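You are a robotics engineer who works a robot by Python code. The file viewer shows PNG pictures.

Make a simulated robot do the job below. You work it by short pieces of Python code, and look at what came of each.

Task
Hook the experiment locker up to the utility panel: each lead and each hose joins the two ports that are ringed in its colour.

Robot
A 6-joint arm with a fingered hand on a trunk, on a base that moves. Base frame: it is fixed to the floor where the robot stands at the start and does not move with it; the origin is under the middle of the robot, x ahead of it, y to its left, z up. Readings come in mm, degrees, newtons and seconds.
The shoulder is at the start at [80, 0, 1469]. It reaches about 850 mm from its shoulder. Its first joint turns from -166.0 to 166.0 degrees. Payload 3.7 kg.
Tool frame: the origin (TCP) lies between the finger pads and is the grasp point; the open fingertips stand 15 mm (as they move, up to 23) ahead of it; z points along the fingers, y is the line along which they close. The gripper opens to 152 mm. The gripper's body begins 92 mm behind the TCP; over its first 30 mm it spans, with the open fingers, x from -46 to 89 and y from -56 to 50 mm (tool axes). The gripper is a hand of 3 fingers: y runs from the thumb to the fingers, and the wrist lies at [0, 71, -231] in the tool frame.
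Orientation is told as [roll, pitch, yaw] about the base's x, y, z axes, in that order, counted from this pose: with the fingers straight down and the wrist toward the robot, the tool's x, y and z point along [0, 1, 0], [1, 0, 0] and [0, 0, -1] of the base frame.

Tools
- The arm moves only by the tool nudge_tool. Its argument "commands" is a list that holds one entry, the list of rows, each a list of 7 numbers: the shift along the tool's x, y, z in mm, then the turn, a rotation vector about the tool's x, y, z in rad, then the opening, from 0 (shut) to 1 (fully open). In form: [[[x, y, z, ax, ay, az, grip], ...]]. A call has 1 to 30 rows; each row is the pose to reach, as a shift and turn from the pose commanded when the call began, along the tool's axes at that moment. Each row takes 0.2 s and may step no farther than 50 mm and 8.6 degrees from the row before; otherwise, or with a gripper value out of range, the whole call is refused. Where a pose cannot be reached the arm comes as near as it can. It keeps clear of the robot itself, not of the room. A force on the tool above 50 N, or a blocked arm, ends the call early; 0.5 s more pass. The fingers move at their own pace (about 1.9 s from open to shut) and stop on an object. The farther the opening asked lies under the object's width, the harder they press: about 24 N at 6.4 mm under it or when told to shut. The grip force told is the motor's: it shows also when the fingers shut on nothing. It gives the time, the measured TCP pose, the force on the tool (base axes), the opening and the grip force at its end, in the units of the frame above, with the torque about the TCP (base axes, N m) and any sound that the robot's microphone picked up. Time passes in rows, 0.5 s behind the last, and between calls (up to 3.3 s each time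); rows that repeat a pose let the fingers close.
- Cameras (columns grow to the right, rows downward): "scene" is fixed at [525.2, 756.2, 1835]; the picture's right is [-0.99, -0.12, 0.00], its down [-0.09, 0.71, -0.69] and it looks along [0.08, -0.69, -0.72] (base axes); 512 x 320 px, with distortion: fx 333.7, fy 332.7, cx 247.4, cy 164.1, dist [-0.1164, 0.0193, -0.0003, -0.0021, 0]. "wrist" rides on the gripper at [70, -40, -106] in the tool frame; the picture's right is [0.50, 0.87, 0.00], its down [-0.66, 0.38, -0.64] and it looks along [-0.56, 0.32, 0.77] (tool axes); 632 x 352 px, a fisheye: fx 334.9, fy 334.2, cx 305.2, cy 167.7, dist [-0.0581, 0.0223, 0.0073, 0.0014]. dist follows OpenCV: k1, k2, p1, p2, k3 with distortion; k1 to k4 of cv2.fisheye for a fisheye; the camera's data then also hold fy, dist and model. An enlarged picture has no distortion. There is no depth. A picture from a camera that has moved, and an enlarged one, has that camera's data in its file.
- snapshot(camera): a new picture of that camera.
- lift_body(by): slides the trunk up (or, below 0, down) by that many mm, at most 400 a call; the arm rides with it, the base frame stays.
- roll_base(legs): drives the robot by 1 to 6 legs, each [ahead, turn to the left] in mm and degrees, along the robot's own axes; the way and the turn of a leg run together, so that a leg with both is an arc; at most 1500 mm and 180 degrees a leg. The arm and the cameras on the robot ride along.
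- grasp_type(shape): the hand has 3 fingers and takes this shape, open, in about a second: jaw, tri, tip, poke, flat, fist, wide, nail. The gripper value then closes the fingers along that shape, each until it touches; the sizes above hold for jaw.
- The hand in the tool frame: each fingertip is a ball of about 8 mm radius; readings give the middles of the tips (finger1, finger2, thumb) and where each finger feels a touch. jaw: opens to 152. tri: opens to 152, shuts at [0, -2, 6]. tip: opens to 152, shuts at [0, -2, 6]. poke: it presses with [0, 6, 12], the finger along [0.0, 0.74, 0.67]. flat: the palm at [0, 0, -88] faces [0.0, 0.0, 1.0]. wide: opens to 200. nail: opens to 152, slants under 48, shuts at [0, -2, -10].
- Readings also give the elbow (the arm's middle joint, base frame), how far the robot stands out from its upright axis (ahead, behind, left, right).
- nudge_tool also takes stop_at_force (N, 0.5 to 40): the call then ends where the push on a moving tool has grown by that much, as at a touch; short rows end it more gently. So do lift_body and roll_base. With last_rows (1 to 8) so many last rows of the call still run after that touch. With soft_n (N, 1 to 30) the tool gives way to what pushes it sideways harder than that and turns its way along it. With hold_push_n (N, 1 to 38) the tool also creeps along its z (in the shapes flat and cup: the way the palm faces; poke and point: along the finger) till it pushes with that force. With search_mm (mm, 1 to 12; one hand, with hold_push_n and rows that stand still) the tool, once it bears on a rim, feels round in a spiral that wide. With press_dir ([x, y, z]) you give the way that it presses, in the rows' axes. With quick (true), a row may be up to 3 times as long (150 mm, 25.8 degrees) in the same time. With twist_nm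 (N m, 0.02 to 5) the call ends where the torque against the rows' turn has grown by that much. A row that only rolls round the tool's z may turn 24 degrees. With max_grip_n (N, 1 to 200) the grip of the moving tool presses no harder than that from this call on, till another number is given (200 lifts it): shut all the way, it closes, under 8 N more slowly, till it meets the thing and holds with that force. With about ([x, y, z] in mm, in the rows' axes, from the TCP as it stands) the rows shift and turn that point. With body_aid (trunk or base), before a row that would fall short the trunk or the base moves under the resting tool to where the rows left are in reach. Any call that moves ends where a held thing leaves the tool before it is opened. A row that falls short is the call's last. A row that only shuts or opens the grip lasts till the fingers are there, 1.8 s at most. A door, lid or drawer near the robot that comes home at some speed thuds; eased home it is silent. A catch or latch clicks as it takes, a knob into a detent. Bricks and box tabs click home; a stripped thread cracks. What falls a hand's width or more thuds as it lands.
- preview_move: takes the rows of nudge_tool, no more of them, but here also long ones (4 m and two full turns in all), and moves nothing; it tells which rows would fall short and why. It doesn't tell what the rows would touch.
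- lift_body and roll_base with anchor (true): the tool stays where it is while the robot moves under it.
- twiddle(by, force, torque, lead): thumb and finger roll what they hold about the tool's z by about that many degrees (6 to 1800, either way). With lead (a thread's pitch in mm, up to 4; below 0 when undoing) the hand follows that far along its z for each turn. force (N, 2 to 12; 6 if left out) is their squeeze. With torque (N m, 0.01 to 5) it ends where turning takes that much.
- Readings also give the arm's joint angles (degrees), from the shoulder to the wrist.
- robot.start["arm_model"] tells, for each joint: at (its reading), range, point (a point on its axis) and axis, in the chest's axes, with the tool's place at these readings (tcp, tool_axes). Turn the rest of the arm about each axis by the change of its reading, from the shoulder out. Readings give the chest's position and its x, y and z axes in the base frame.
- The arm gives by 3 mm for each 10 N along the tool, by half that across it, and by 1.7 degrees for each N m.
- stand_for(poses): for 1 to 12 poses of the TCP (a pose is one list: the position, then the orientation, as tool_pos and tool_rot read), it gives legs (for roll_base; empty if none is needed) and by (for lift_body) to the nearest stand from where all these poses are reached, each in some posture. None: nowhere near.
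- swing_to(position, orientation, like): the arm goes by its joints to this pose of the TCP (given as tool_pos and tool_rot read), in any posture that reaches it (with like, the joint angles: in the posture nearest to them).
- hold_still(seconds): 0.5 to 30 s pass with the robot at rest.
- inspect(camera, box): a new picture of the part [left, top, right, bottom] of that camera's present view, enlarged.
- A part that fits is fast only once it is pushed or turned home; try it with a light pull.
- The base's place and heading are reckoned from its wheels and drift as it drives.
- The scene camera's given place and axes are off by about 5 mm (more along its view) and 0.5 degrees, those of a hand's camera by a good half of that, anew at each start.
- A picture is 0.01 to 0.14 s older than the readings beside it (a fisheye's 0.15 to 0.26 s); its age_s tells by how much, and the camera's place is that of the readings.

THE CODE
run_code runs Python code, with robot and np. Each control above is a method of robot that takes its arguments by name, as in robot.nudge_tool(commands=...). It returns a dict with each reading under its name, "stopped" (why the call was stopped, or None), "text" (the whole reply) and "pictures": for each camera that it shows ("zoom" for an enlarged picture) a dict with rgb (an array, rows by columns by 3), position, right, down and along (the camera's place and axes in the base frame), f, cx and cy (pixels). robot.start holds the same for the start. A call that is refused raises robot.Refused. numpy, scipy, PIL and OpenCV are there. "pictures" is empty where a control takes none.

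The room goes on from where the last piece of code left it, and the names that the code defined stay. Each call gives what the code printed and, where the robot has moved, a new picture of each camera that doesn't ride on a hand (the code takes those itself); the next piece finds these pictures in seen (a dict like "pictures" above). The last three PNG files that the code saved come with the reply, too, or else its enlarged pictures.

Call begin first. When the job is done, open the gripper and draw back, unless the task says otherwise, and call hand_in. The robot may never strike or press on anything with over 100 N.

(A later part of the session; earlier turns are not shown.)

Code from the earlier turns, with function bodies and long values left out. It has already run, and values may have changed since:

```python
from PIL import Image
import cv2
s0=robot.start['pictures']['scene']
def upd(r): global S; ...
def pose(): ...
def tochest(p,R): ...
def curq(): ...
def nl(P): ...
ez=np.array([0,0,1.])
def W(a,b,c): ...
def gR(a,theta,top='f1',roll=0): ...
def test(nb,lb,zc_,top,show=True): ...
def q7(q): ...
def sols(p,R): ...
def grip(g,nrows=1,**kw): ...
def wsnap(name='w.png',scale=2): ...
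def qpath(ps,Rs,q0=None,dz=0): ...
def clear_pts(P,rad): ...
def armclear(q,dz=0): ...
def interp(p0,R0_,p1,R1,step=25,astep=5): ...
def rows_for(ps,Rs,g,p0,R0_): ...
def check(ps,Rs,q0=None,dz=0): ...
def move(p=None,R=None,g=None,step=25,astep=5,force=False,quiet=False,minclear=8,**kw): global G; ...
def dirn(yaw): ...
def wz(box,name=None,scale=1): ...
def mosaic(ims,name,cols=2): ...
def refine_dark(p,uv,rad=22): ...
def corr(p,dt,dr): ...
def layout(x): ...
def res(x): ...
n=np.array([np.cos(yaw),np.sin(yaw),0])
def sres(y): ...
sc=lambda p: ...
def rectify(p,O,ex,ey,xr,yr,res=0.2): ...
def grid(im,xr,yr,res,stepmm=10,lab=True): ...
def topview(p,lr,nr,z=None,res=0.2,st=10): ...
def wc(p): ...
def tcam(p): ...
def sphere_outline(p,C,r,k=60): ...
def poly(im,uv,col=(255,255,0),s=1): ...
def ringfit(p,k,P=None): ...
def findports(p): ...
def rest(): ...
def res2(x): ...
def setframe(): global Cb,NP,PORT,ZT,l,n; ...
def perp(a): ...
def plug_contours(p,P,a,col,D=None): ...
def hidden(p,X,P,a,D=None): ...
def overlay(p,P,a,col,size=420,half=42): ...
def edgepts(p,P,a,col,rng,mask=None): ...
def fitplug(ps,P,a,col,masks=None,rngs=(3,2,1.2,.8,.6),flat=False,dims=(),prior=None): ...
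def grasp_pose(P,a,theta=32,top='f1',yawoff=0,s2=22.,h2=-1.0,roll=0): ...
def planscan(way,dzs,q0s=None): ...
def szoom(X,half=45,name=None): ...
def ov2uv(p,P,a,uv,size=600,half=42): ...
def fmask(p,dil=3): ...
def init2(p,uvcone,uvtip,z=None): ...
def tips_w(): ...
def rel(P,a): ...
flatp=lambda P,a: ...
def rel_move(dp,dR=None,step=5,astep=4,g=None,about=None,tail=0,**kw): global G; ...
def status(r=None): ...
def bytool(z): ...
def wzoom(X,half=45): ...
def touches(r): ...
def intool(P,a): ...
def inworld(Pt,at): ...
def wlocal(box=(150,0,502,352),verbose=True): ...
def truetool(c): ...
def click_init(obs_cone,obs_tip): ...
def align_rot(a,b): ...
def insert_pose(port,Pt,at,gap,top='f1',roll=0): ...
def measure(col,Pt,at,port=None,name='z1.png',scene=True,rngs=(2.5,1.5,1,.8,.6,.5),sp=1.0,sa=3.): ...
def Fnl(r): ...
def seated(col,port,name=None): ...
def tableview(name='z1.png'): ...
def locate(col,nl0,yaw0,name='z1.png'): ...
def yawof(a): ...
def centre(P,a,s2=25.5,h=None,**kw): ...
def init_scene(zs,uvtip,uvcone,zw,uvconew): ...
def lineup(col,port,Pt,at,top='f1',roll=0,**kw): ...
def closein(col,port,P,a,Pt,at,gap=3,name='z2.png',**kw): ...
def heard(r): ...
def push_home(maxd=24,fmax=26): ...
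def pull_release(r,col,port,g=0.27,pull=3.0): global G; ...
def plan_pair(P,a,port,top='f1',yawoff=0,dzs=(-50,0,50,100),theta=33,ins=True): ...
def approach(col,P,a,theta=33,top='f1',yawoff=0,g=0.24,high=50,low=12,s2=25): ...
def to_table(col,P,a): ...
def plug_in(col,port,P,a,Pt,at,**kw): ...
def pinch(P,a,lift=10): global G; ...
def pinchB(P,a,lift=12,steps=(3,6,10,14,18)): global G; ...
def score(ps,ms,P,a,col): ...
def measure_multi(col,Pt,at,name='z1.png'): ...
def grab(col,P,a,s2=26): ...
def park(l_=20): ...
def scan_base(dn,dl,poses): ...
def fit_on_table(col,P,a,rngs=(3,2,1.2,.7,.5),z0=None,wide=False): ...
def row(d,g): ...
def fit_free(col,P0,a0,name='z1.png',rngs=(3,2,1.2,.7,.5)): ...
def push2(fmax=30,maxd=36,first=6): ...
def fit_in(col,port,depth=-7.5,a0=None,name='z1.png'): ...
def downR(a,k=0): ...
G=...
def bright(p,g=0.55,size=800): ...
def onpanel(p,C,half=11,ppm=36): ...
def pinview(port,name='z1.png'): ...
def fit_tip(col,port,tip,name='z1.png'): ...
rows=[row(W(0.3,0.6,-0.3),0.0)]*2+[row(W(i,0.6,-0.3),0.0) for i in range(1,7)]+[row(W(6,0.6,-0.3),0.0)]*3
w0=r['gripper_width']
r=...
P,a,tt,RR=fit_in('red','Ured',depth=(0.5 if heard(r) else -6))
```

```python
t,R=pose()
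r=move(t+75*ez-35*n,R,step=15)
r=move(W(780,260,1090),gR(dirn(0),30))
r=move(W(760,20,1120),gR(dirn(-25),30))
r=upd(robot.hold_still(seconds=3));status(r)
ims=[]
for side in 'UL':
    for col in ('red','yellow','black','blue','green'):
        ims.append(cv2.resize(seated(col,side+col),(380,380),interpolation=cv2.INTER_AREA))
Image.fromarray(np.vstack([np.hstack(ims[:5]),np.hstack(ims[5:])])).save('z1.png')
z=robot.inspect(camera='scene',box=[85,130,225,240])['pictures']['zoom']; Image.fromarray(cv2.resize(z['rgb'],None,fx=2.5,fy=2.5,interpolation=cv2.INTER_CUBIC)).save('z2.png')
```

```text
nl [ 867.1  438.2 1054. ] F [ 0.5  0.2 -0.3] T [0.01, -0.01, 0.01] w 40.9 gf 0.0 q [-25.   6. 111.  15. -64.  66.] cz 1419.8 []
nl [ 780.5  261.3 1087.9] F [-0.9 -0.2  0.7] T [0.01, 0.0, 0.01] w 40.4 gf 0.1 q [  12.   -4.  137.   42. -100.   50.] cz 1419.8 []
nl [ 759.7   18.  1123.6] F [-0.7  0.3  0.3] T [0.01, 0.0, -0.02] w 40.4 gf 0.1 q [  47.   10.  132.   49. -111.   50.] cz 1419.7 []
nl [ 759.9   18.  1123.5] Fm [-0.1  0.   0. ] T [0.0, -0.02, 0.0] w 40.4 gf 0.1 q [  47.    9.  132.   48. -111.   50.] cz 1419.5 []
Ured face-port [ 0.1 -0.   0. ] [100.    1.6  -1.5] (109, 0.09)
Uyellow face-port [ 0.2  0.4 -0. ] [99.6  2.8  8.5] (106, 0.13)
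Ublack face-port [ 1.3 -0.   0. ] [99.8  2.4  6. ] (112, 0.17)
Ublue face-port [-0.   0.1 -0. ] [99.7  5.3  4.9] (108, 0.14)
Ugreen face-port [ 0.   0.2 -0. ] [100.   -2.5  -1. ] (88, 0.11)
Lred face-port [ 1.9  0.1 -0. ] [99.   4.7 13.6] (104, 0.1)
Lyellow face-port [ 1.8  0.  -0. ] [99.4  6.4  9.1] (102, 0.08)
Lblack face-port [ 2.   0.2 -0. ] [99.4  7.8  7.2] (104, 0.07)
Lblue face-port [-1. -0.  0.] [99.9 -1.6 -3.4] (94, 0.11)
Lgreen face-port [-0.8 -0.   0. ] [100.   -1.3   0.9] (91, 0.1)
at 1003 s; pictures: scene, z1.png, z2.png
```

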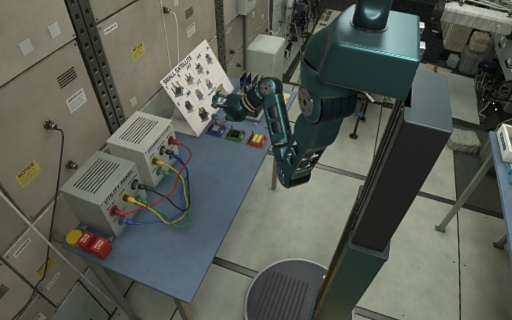

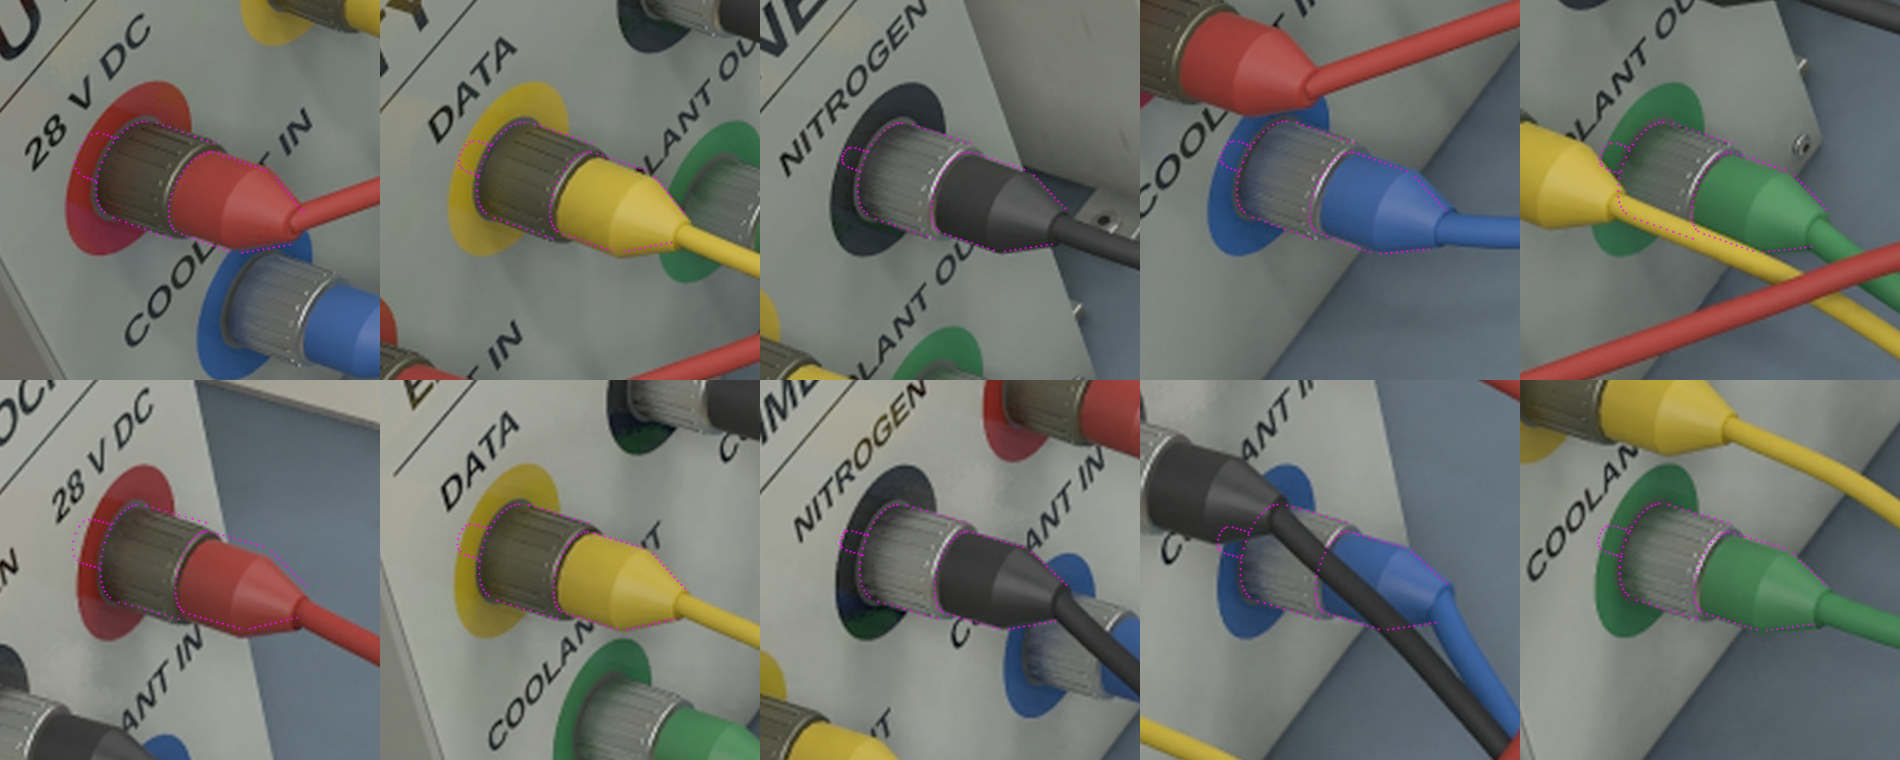

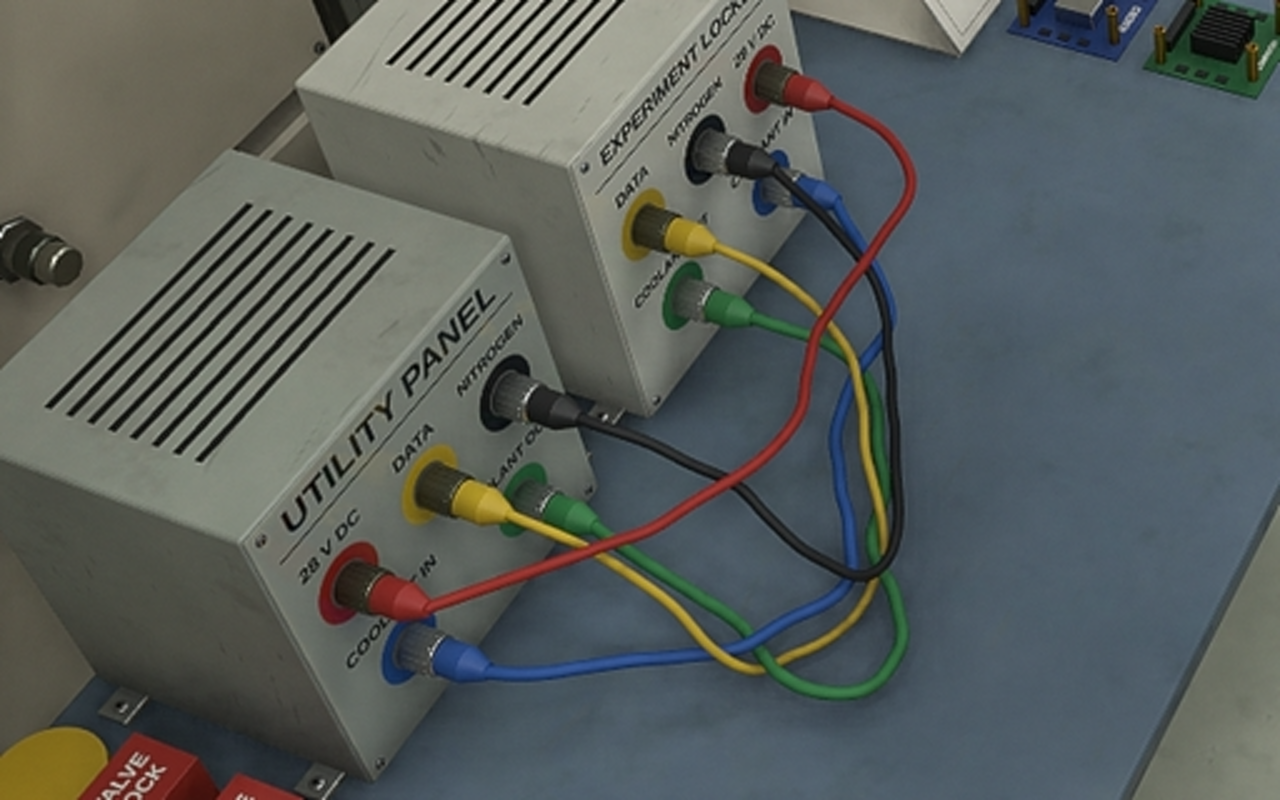

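```python
r=upd(robot.lift_body(by=50));status(r)
r=move(W(730,200,1170),gR(dirn(-5),20))
G=1.0;r=grip(G,2,max_grip_n=200);status(r)
r=upd(robot.hold_still(seconds=5));status(r);print(r['text'][-300:])
s1=robot.snapshot(camera='scene')['pictures']['scene']['rgb'];s0=robot.start['pictures']['scene']['rgb']
crop=lambda s:cv2.resize(s[25:315,50:310],None,fx=3,fy=3,interpolation=cv2.INTER_CUBIC)
Image.fromarray(np.hstack([crop(s0),crop(s1)])).save('z1.png')
for side in 'UL':
    for col in ('red','yellow','black','blue','green'): seated(col,side+col)
```

```text
nl [ 759.1   18.8 1172.6] F [-0.1 -0.2  0.8] T [0.01, 0.02, 0.03] w 40.4 gf 0.0 q [  47.   10.  132.   49. -111.   50.] cz 1468.7 []
Traceback (most recent call last):
  File "code182", line 2, in <module>
    r=move(W(730,200,1170),gR(dirn(-5),20))
  File "code11", line 35, in move
    if not force and(not c['ok'] or c['margin']<1 or c['clear'].min()<minclear): raise RuntimeError(f'check failed {c}')
                                                                                 ^^^^^^^^^^^^^^^^^^^^^^^^^^^^^^^^^^^^^^^
RuntimeError: check failed {'ok': True, 'margin': np.float64(0.6), 'clear': array([299., 367., 416., 376., 315., 329.]), 'qend': array([  32.,  -13.,  146.,   52., -100.,   36.])}
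at 1004 s; pictures: scene
```

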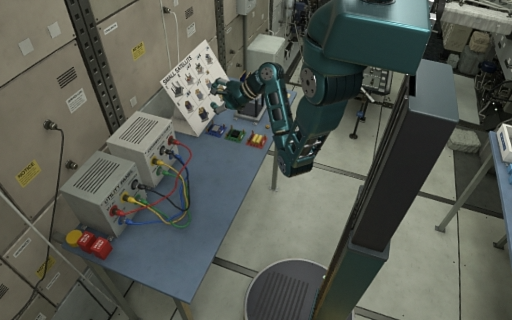

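```python
r=move(W(765,260,1140),gR(dirn(0),22))
G=1.0;r=grip(G,2,max_grip_n=200);status(r)
r=upd(robot.hold_still(seconds=5));status(r);print(heard(r))
s1=robot.snapshot(camera='scene')['pictures']['scene']['rgb'];s0=robot.start['pictures']['scene']['rgb']
crop=lambda s:cv2.resize(s[25:315,50:310],None,fx=3,fy=3,interpolation=cv2.INTER_CUBIC)
Image.fromarray(np.hstack([crop(s0),crop(s1)])).save('z1.png')
Image.fromarray(cv2.resize(robot.snapshot(camera='wrist')['pictures']['wrist']['rgb'],None,fx=2,fy=2,interpolation=cv2.INTER_CUBIC)).save('z2.png')
```

```text
nl [ 764.3  260.4 1140.3] F [-0.5 -0.7  0.2] T [0.03, 0.01, 0.0] w 40.4 gf 0.1 q [ 15. -12. 139.  43. -91.  40.] cz 1468.6 []
nl [ 764.3  260.2 1140.6] Fm [ 0.  -0.  -0.1] T [-0.02, 0.0, 0.02] w 150.4 gf 0.0 q [ 15. -12. 139.  44. -91.  40.] cz 1468.6 []
nl [ 764.3  260.2 1140.6] Fm [-0.1 -0.1  0. ] T [-0.01, -0.01, 0.0] w 150.4 gf 0.0 q [ 15. -12. 139.  44. -91.  40.] cz 1468.6 []
[]
at 1014 s; pictures: scene, z1.png, z2.png
```

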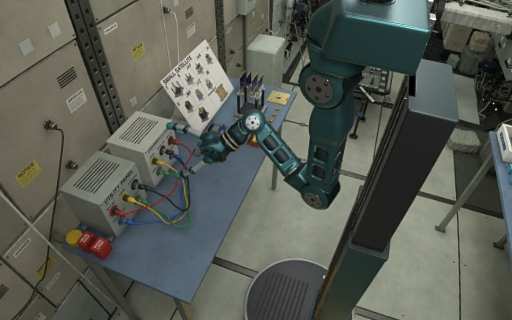

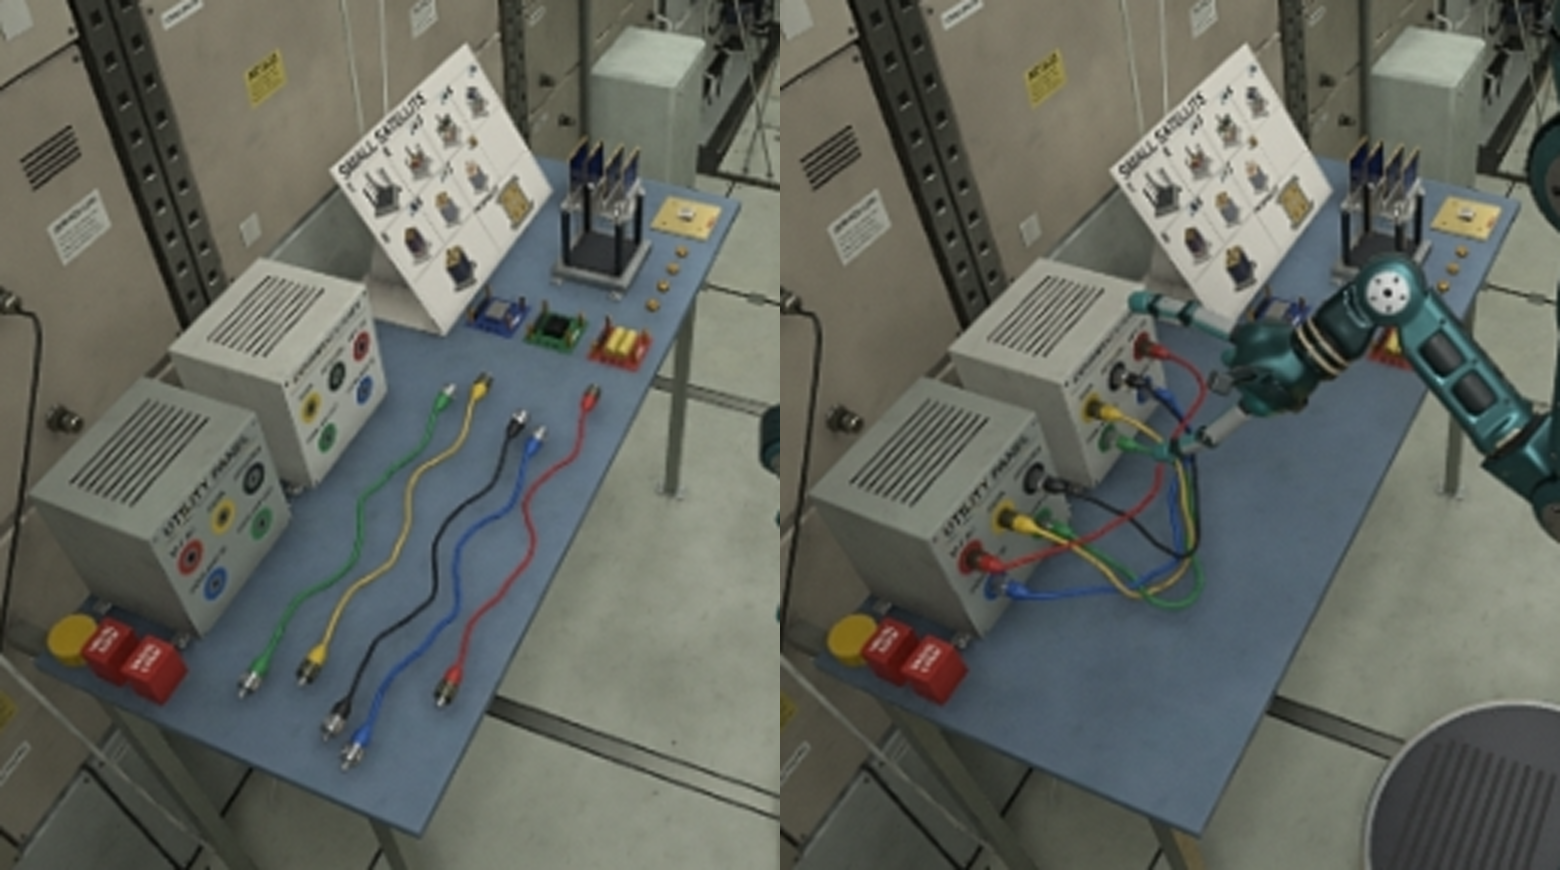

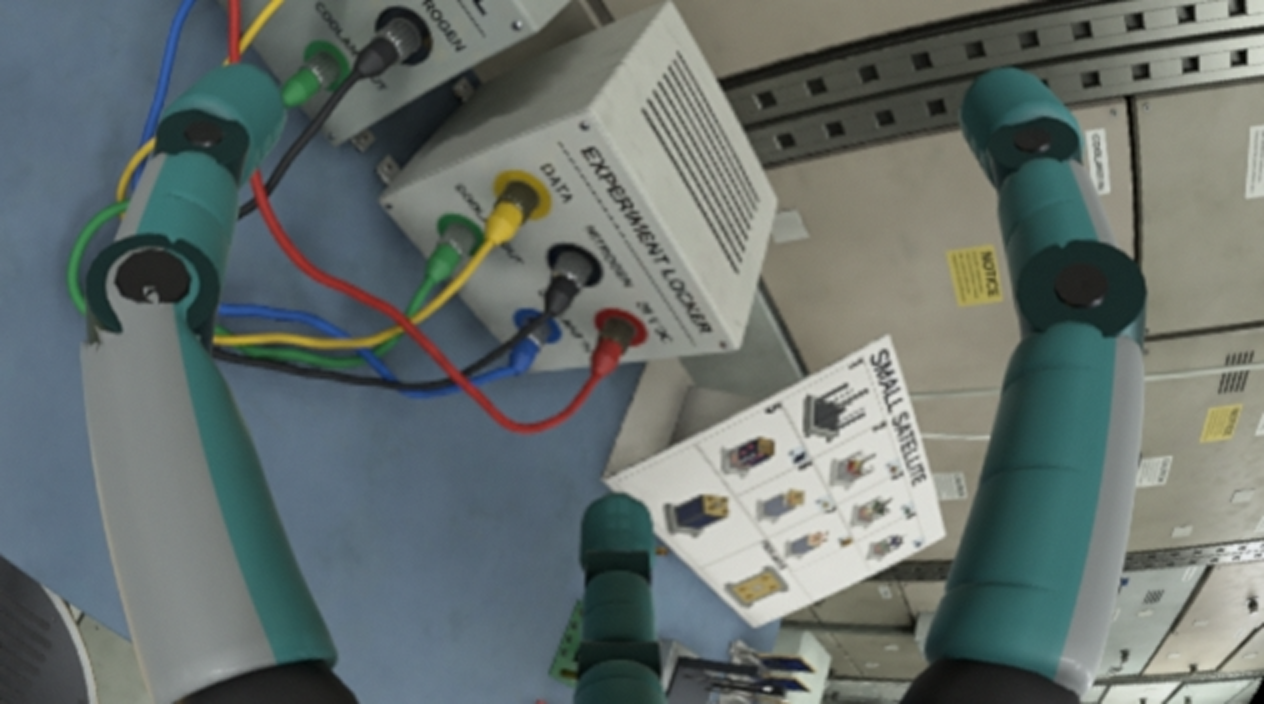

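Request:
hand_in()

```text
Handed in.
```

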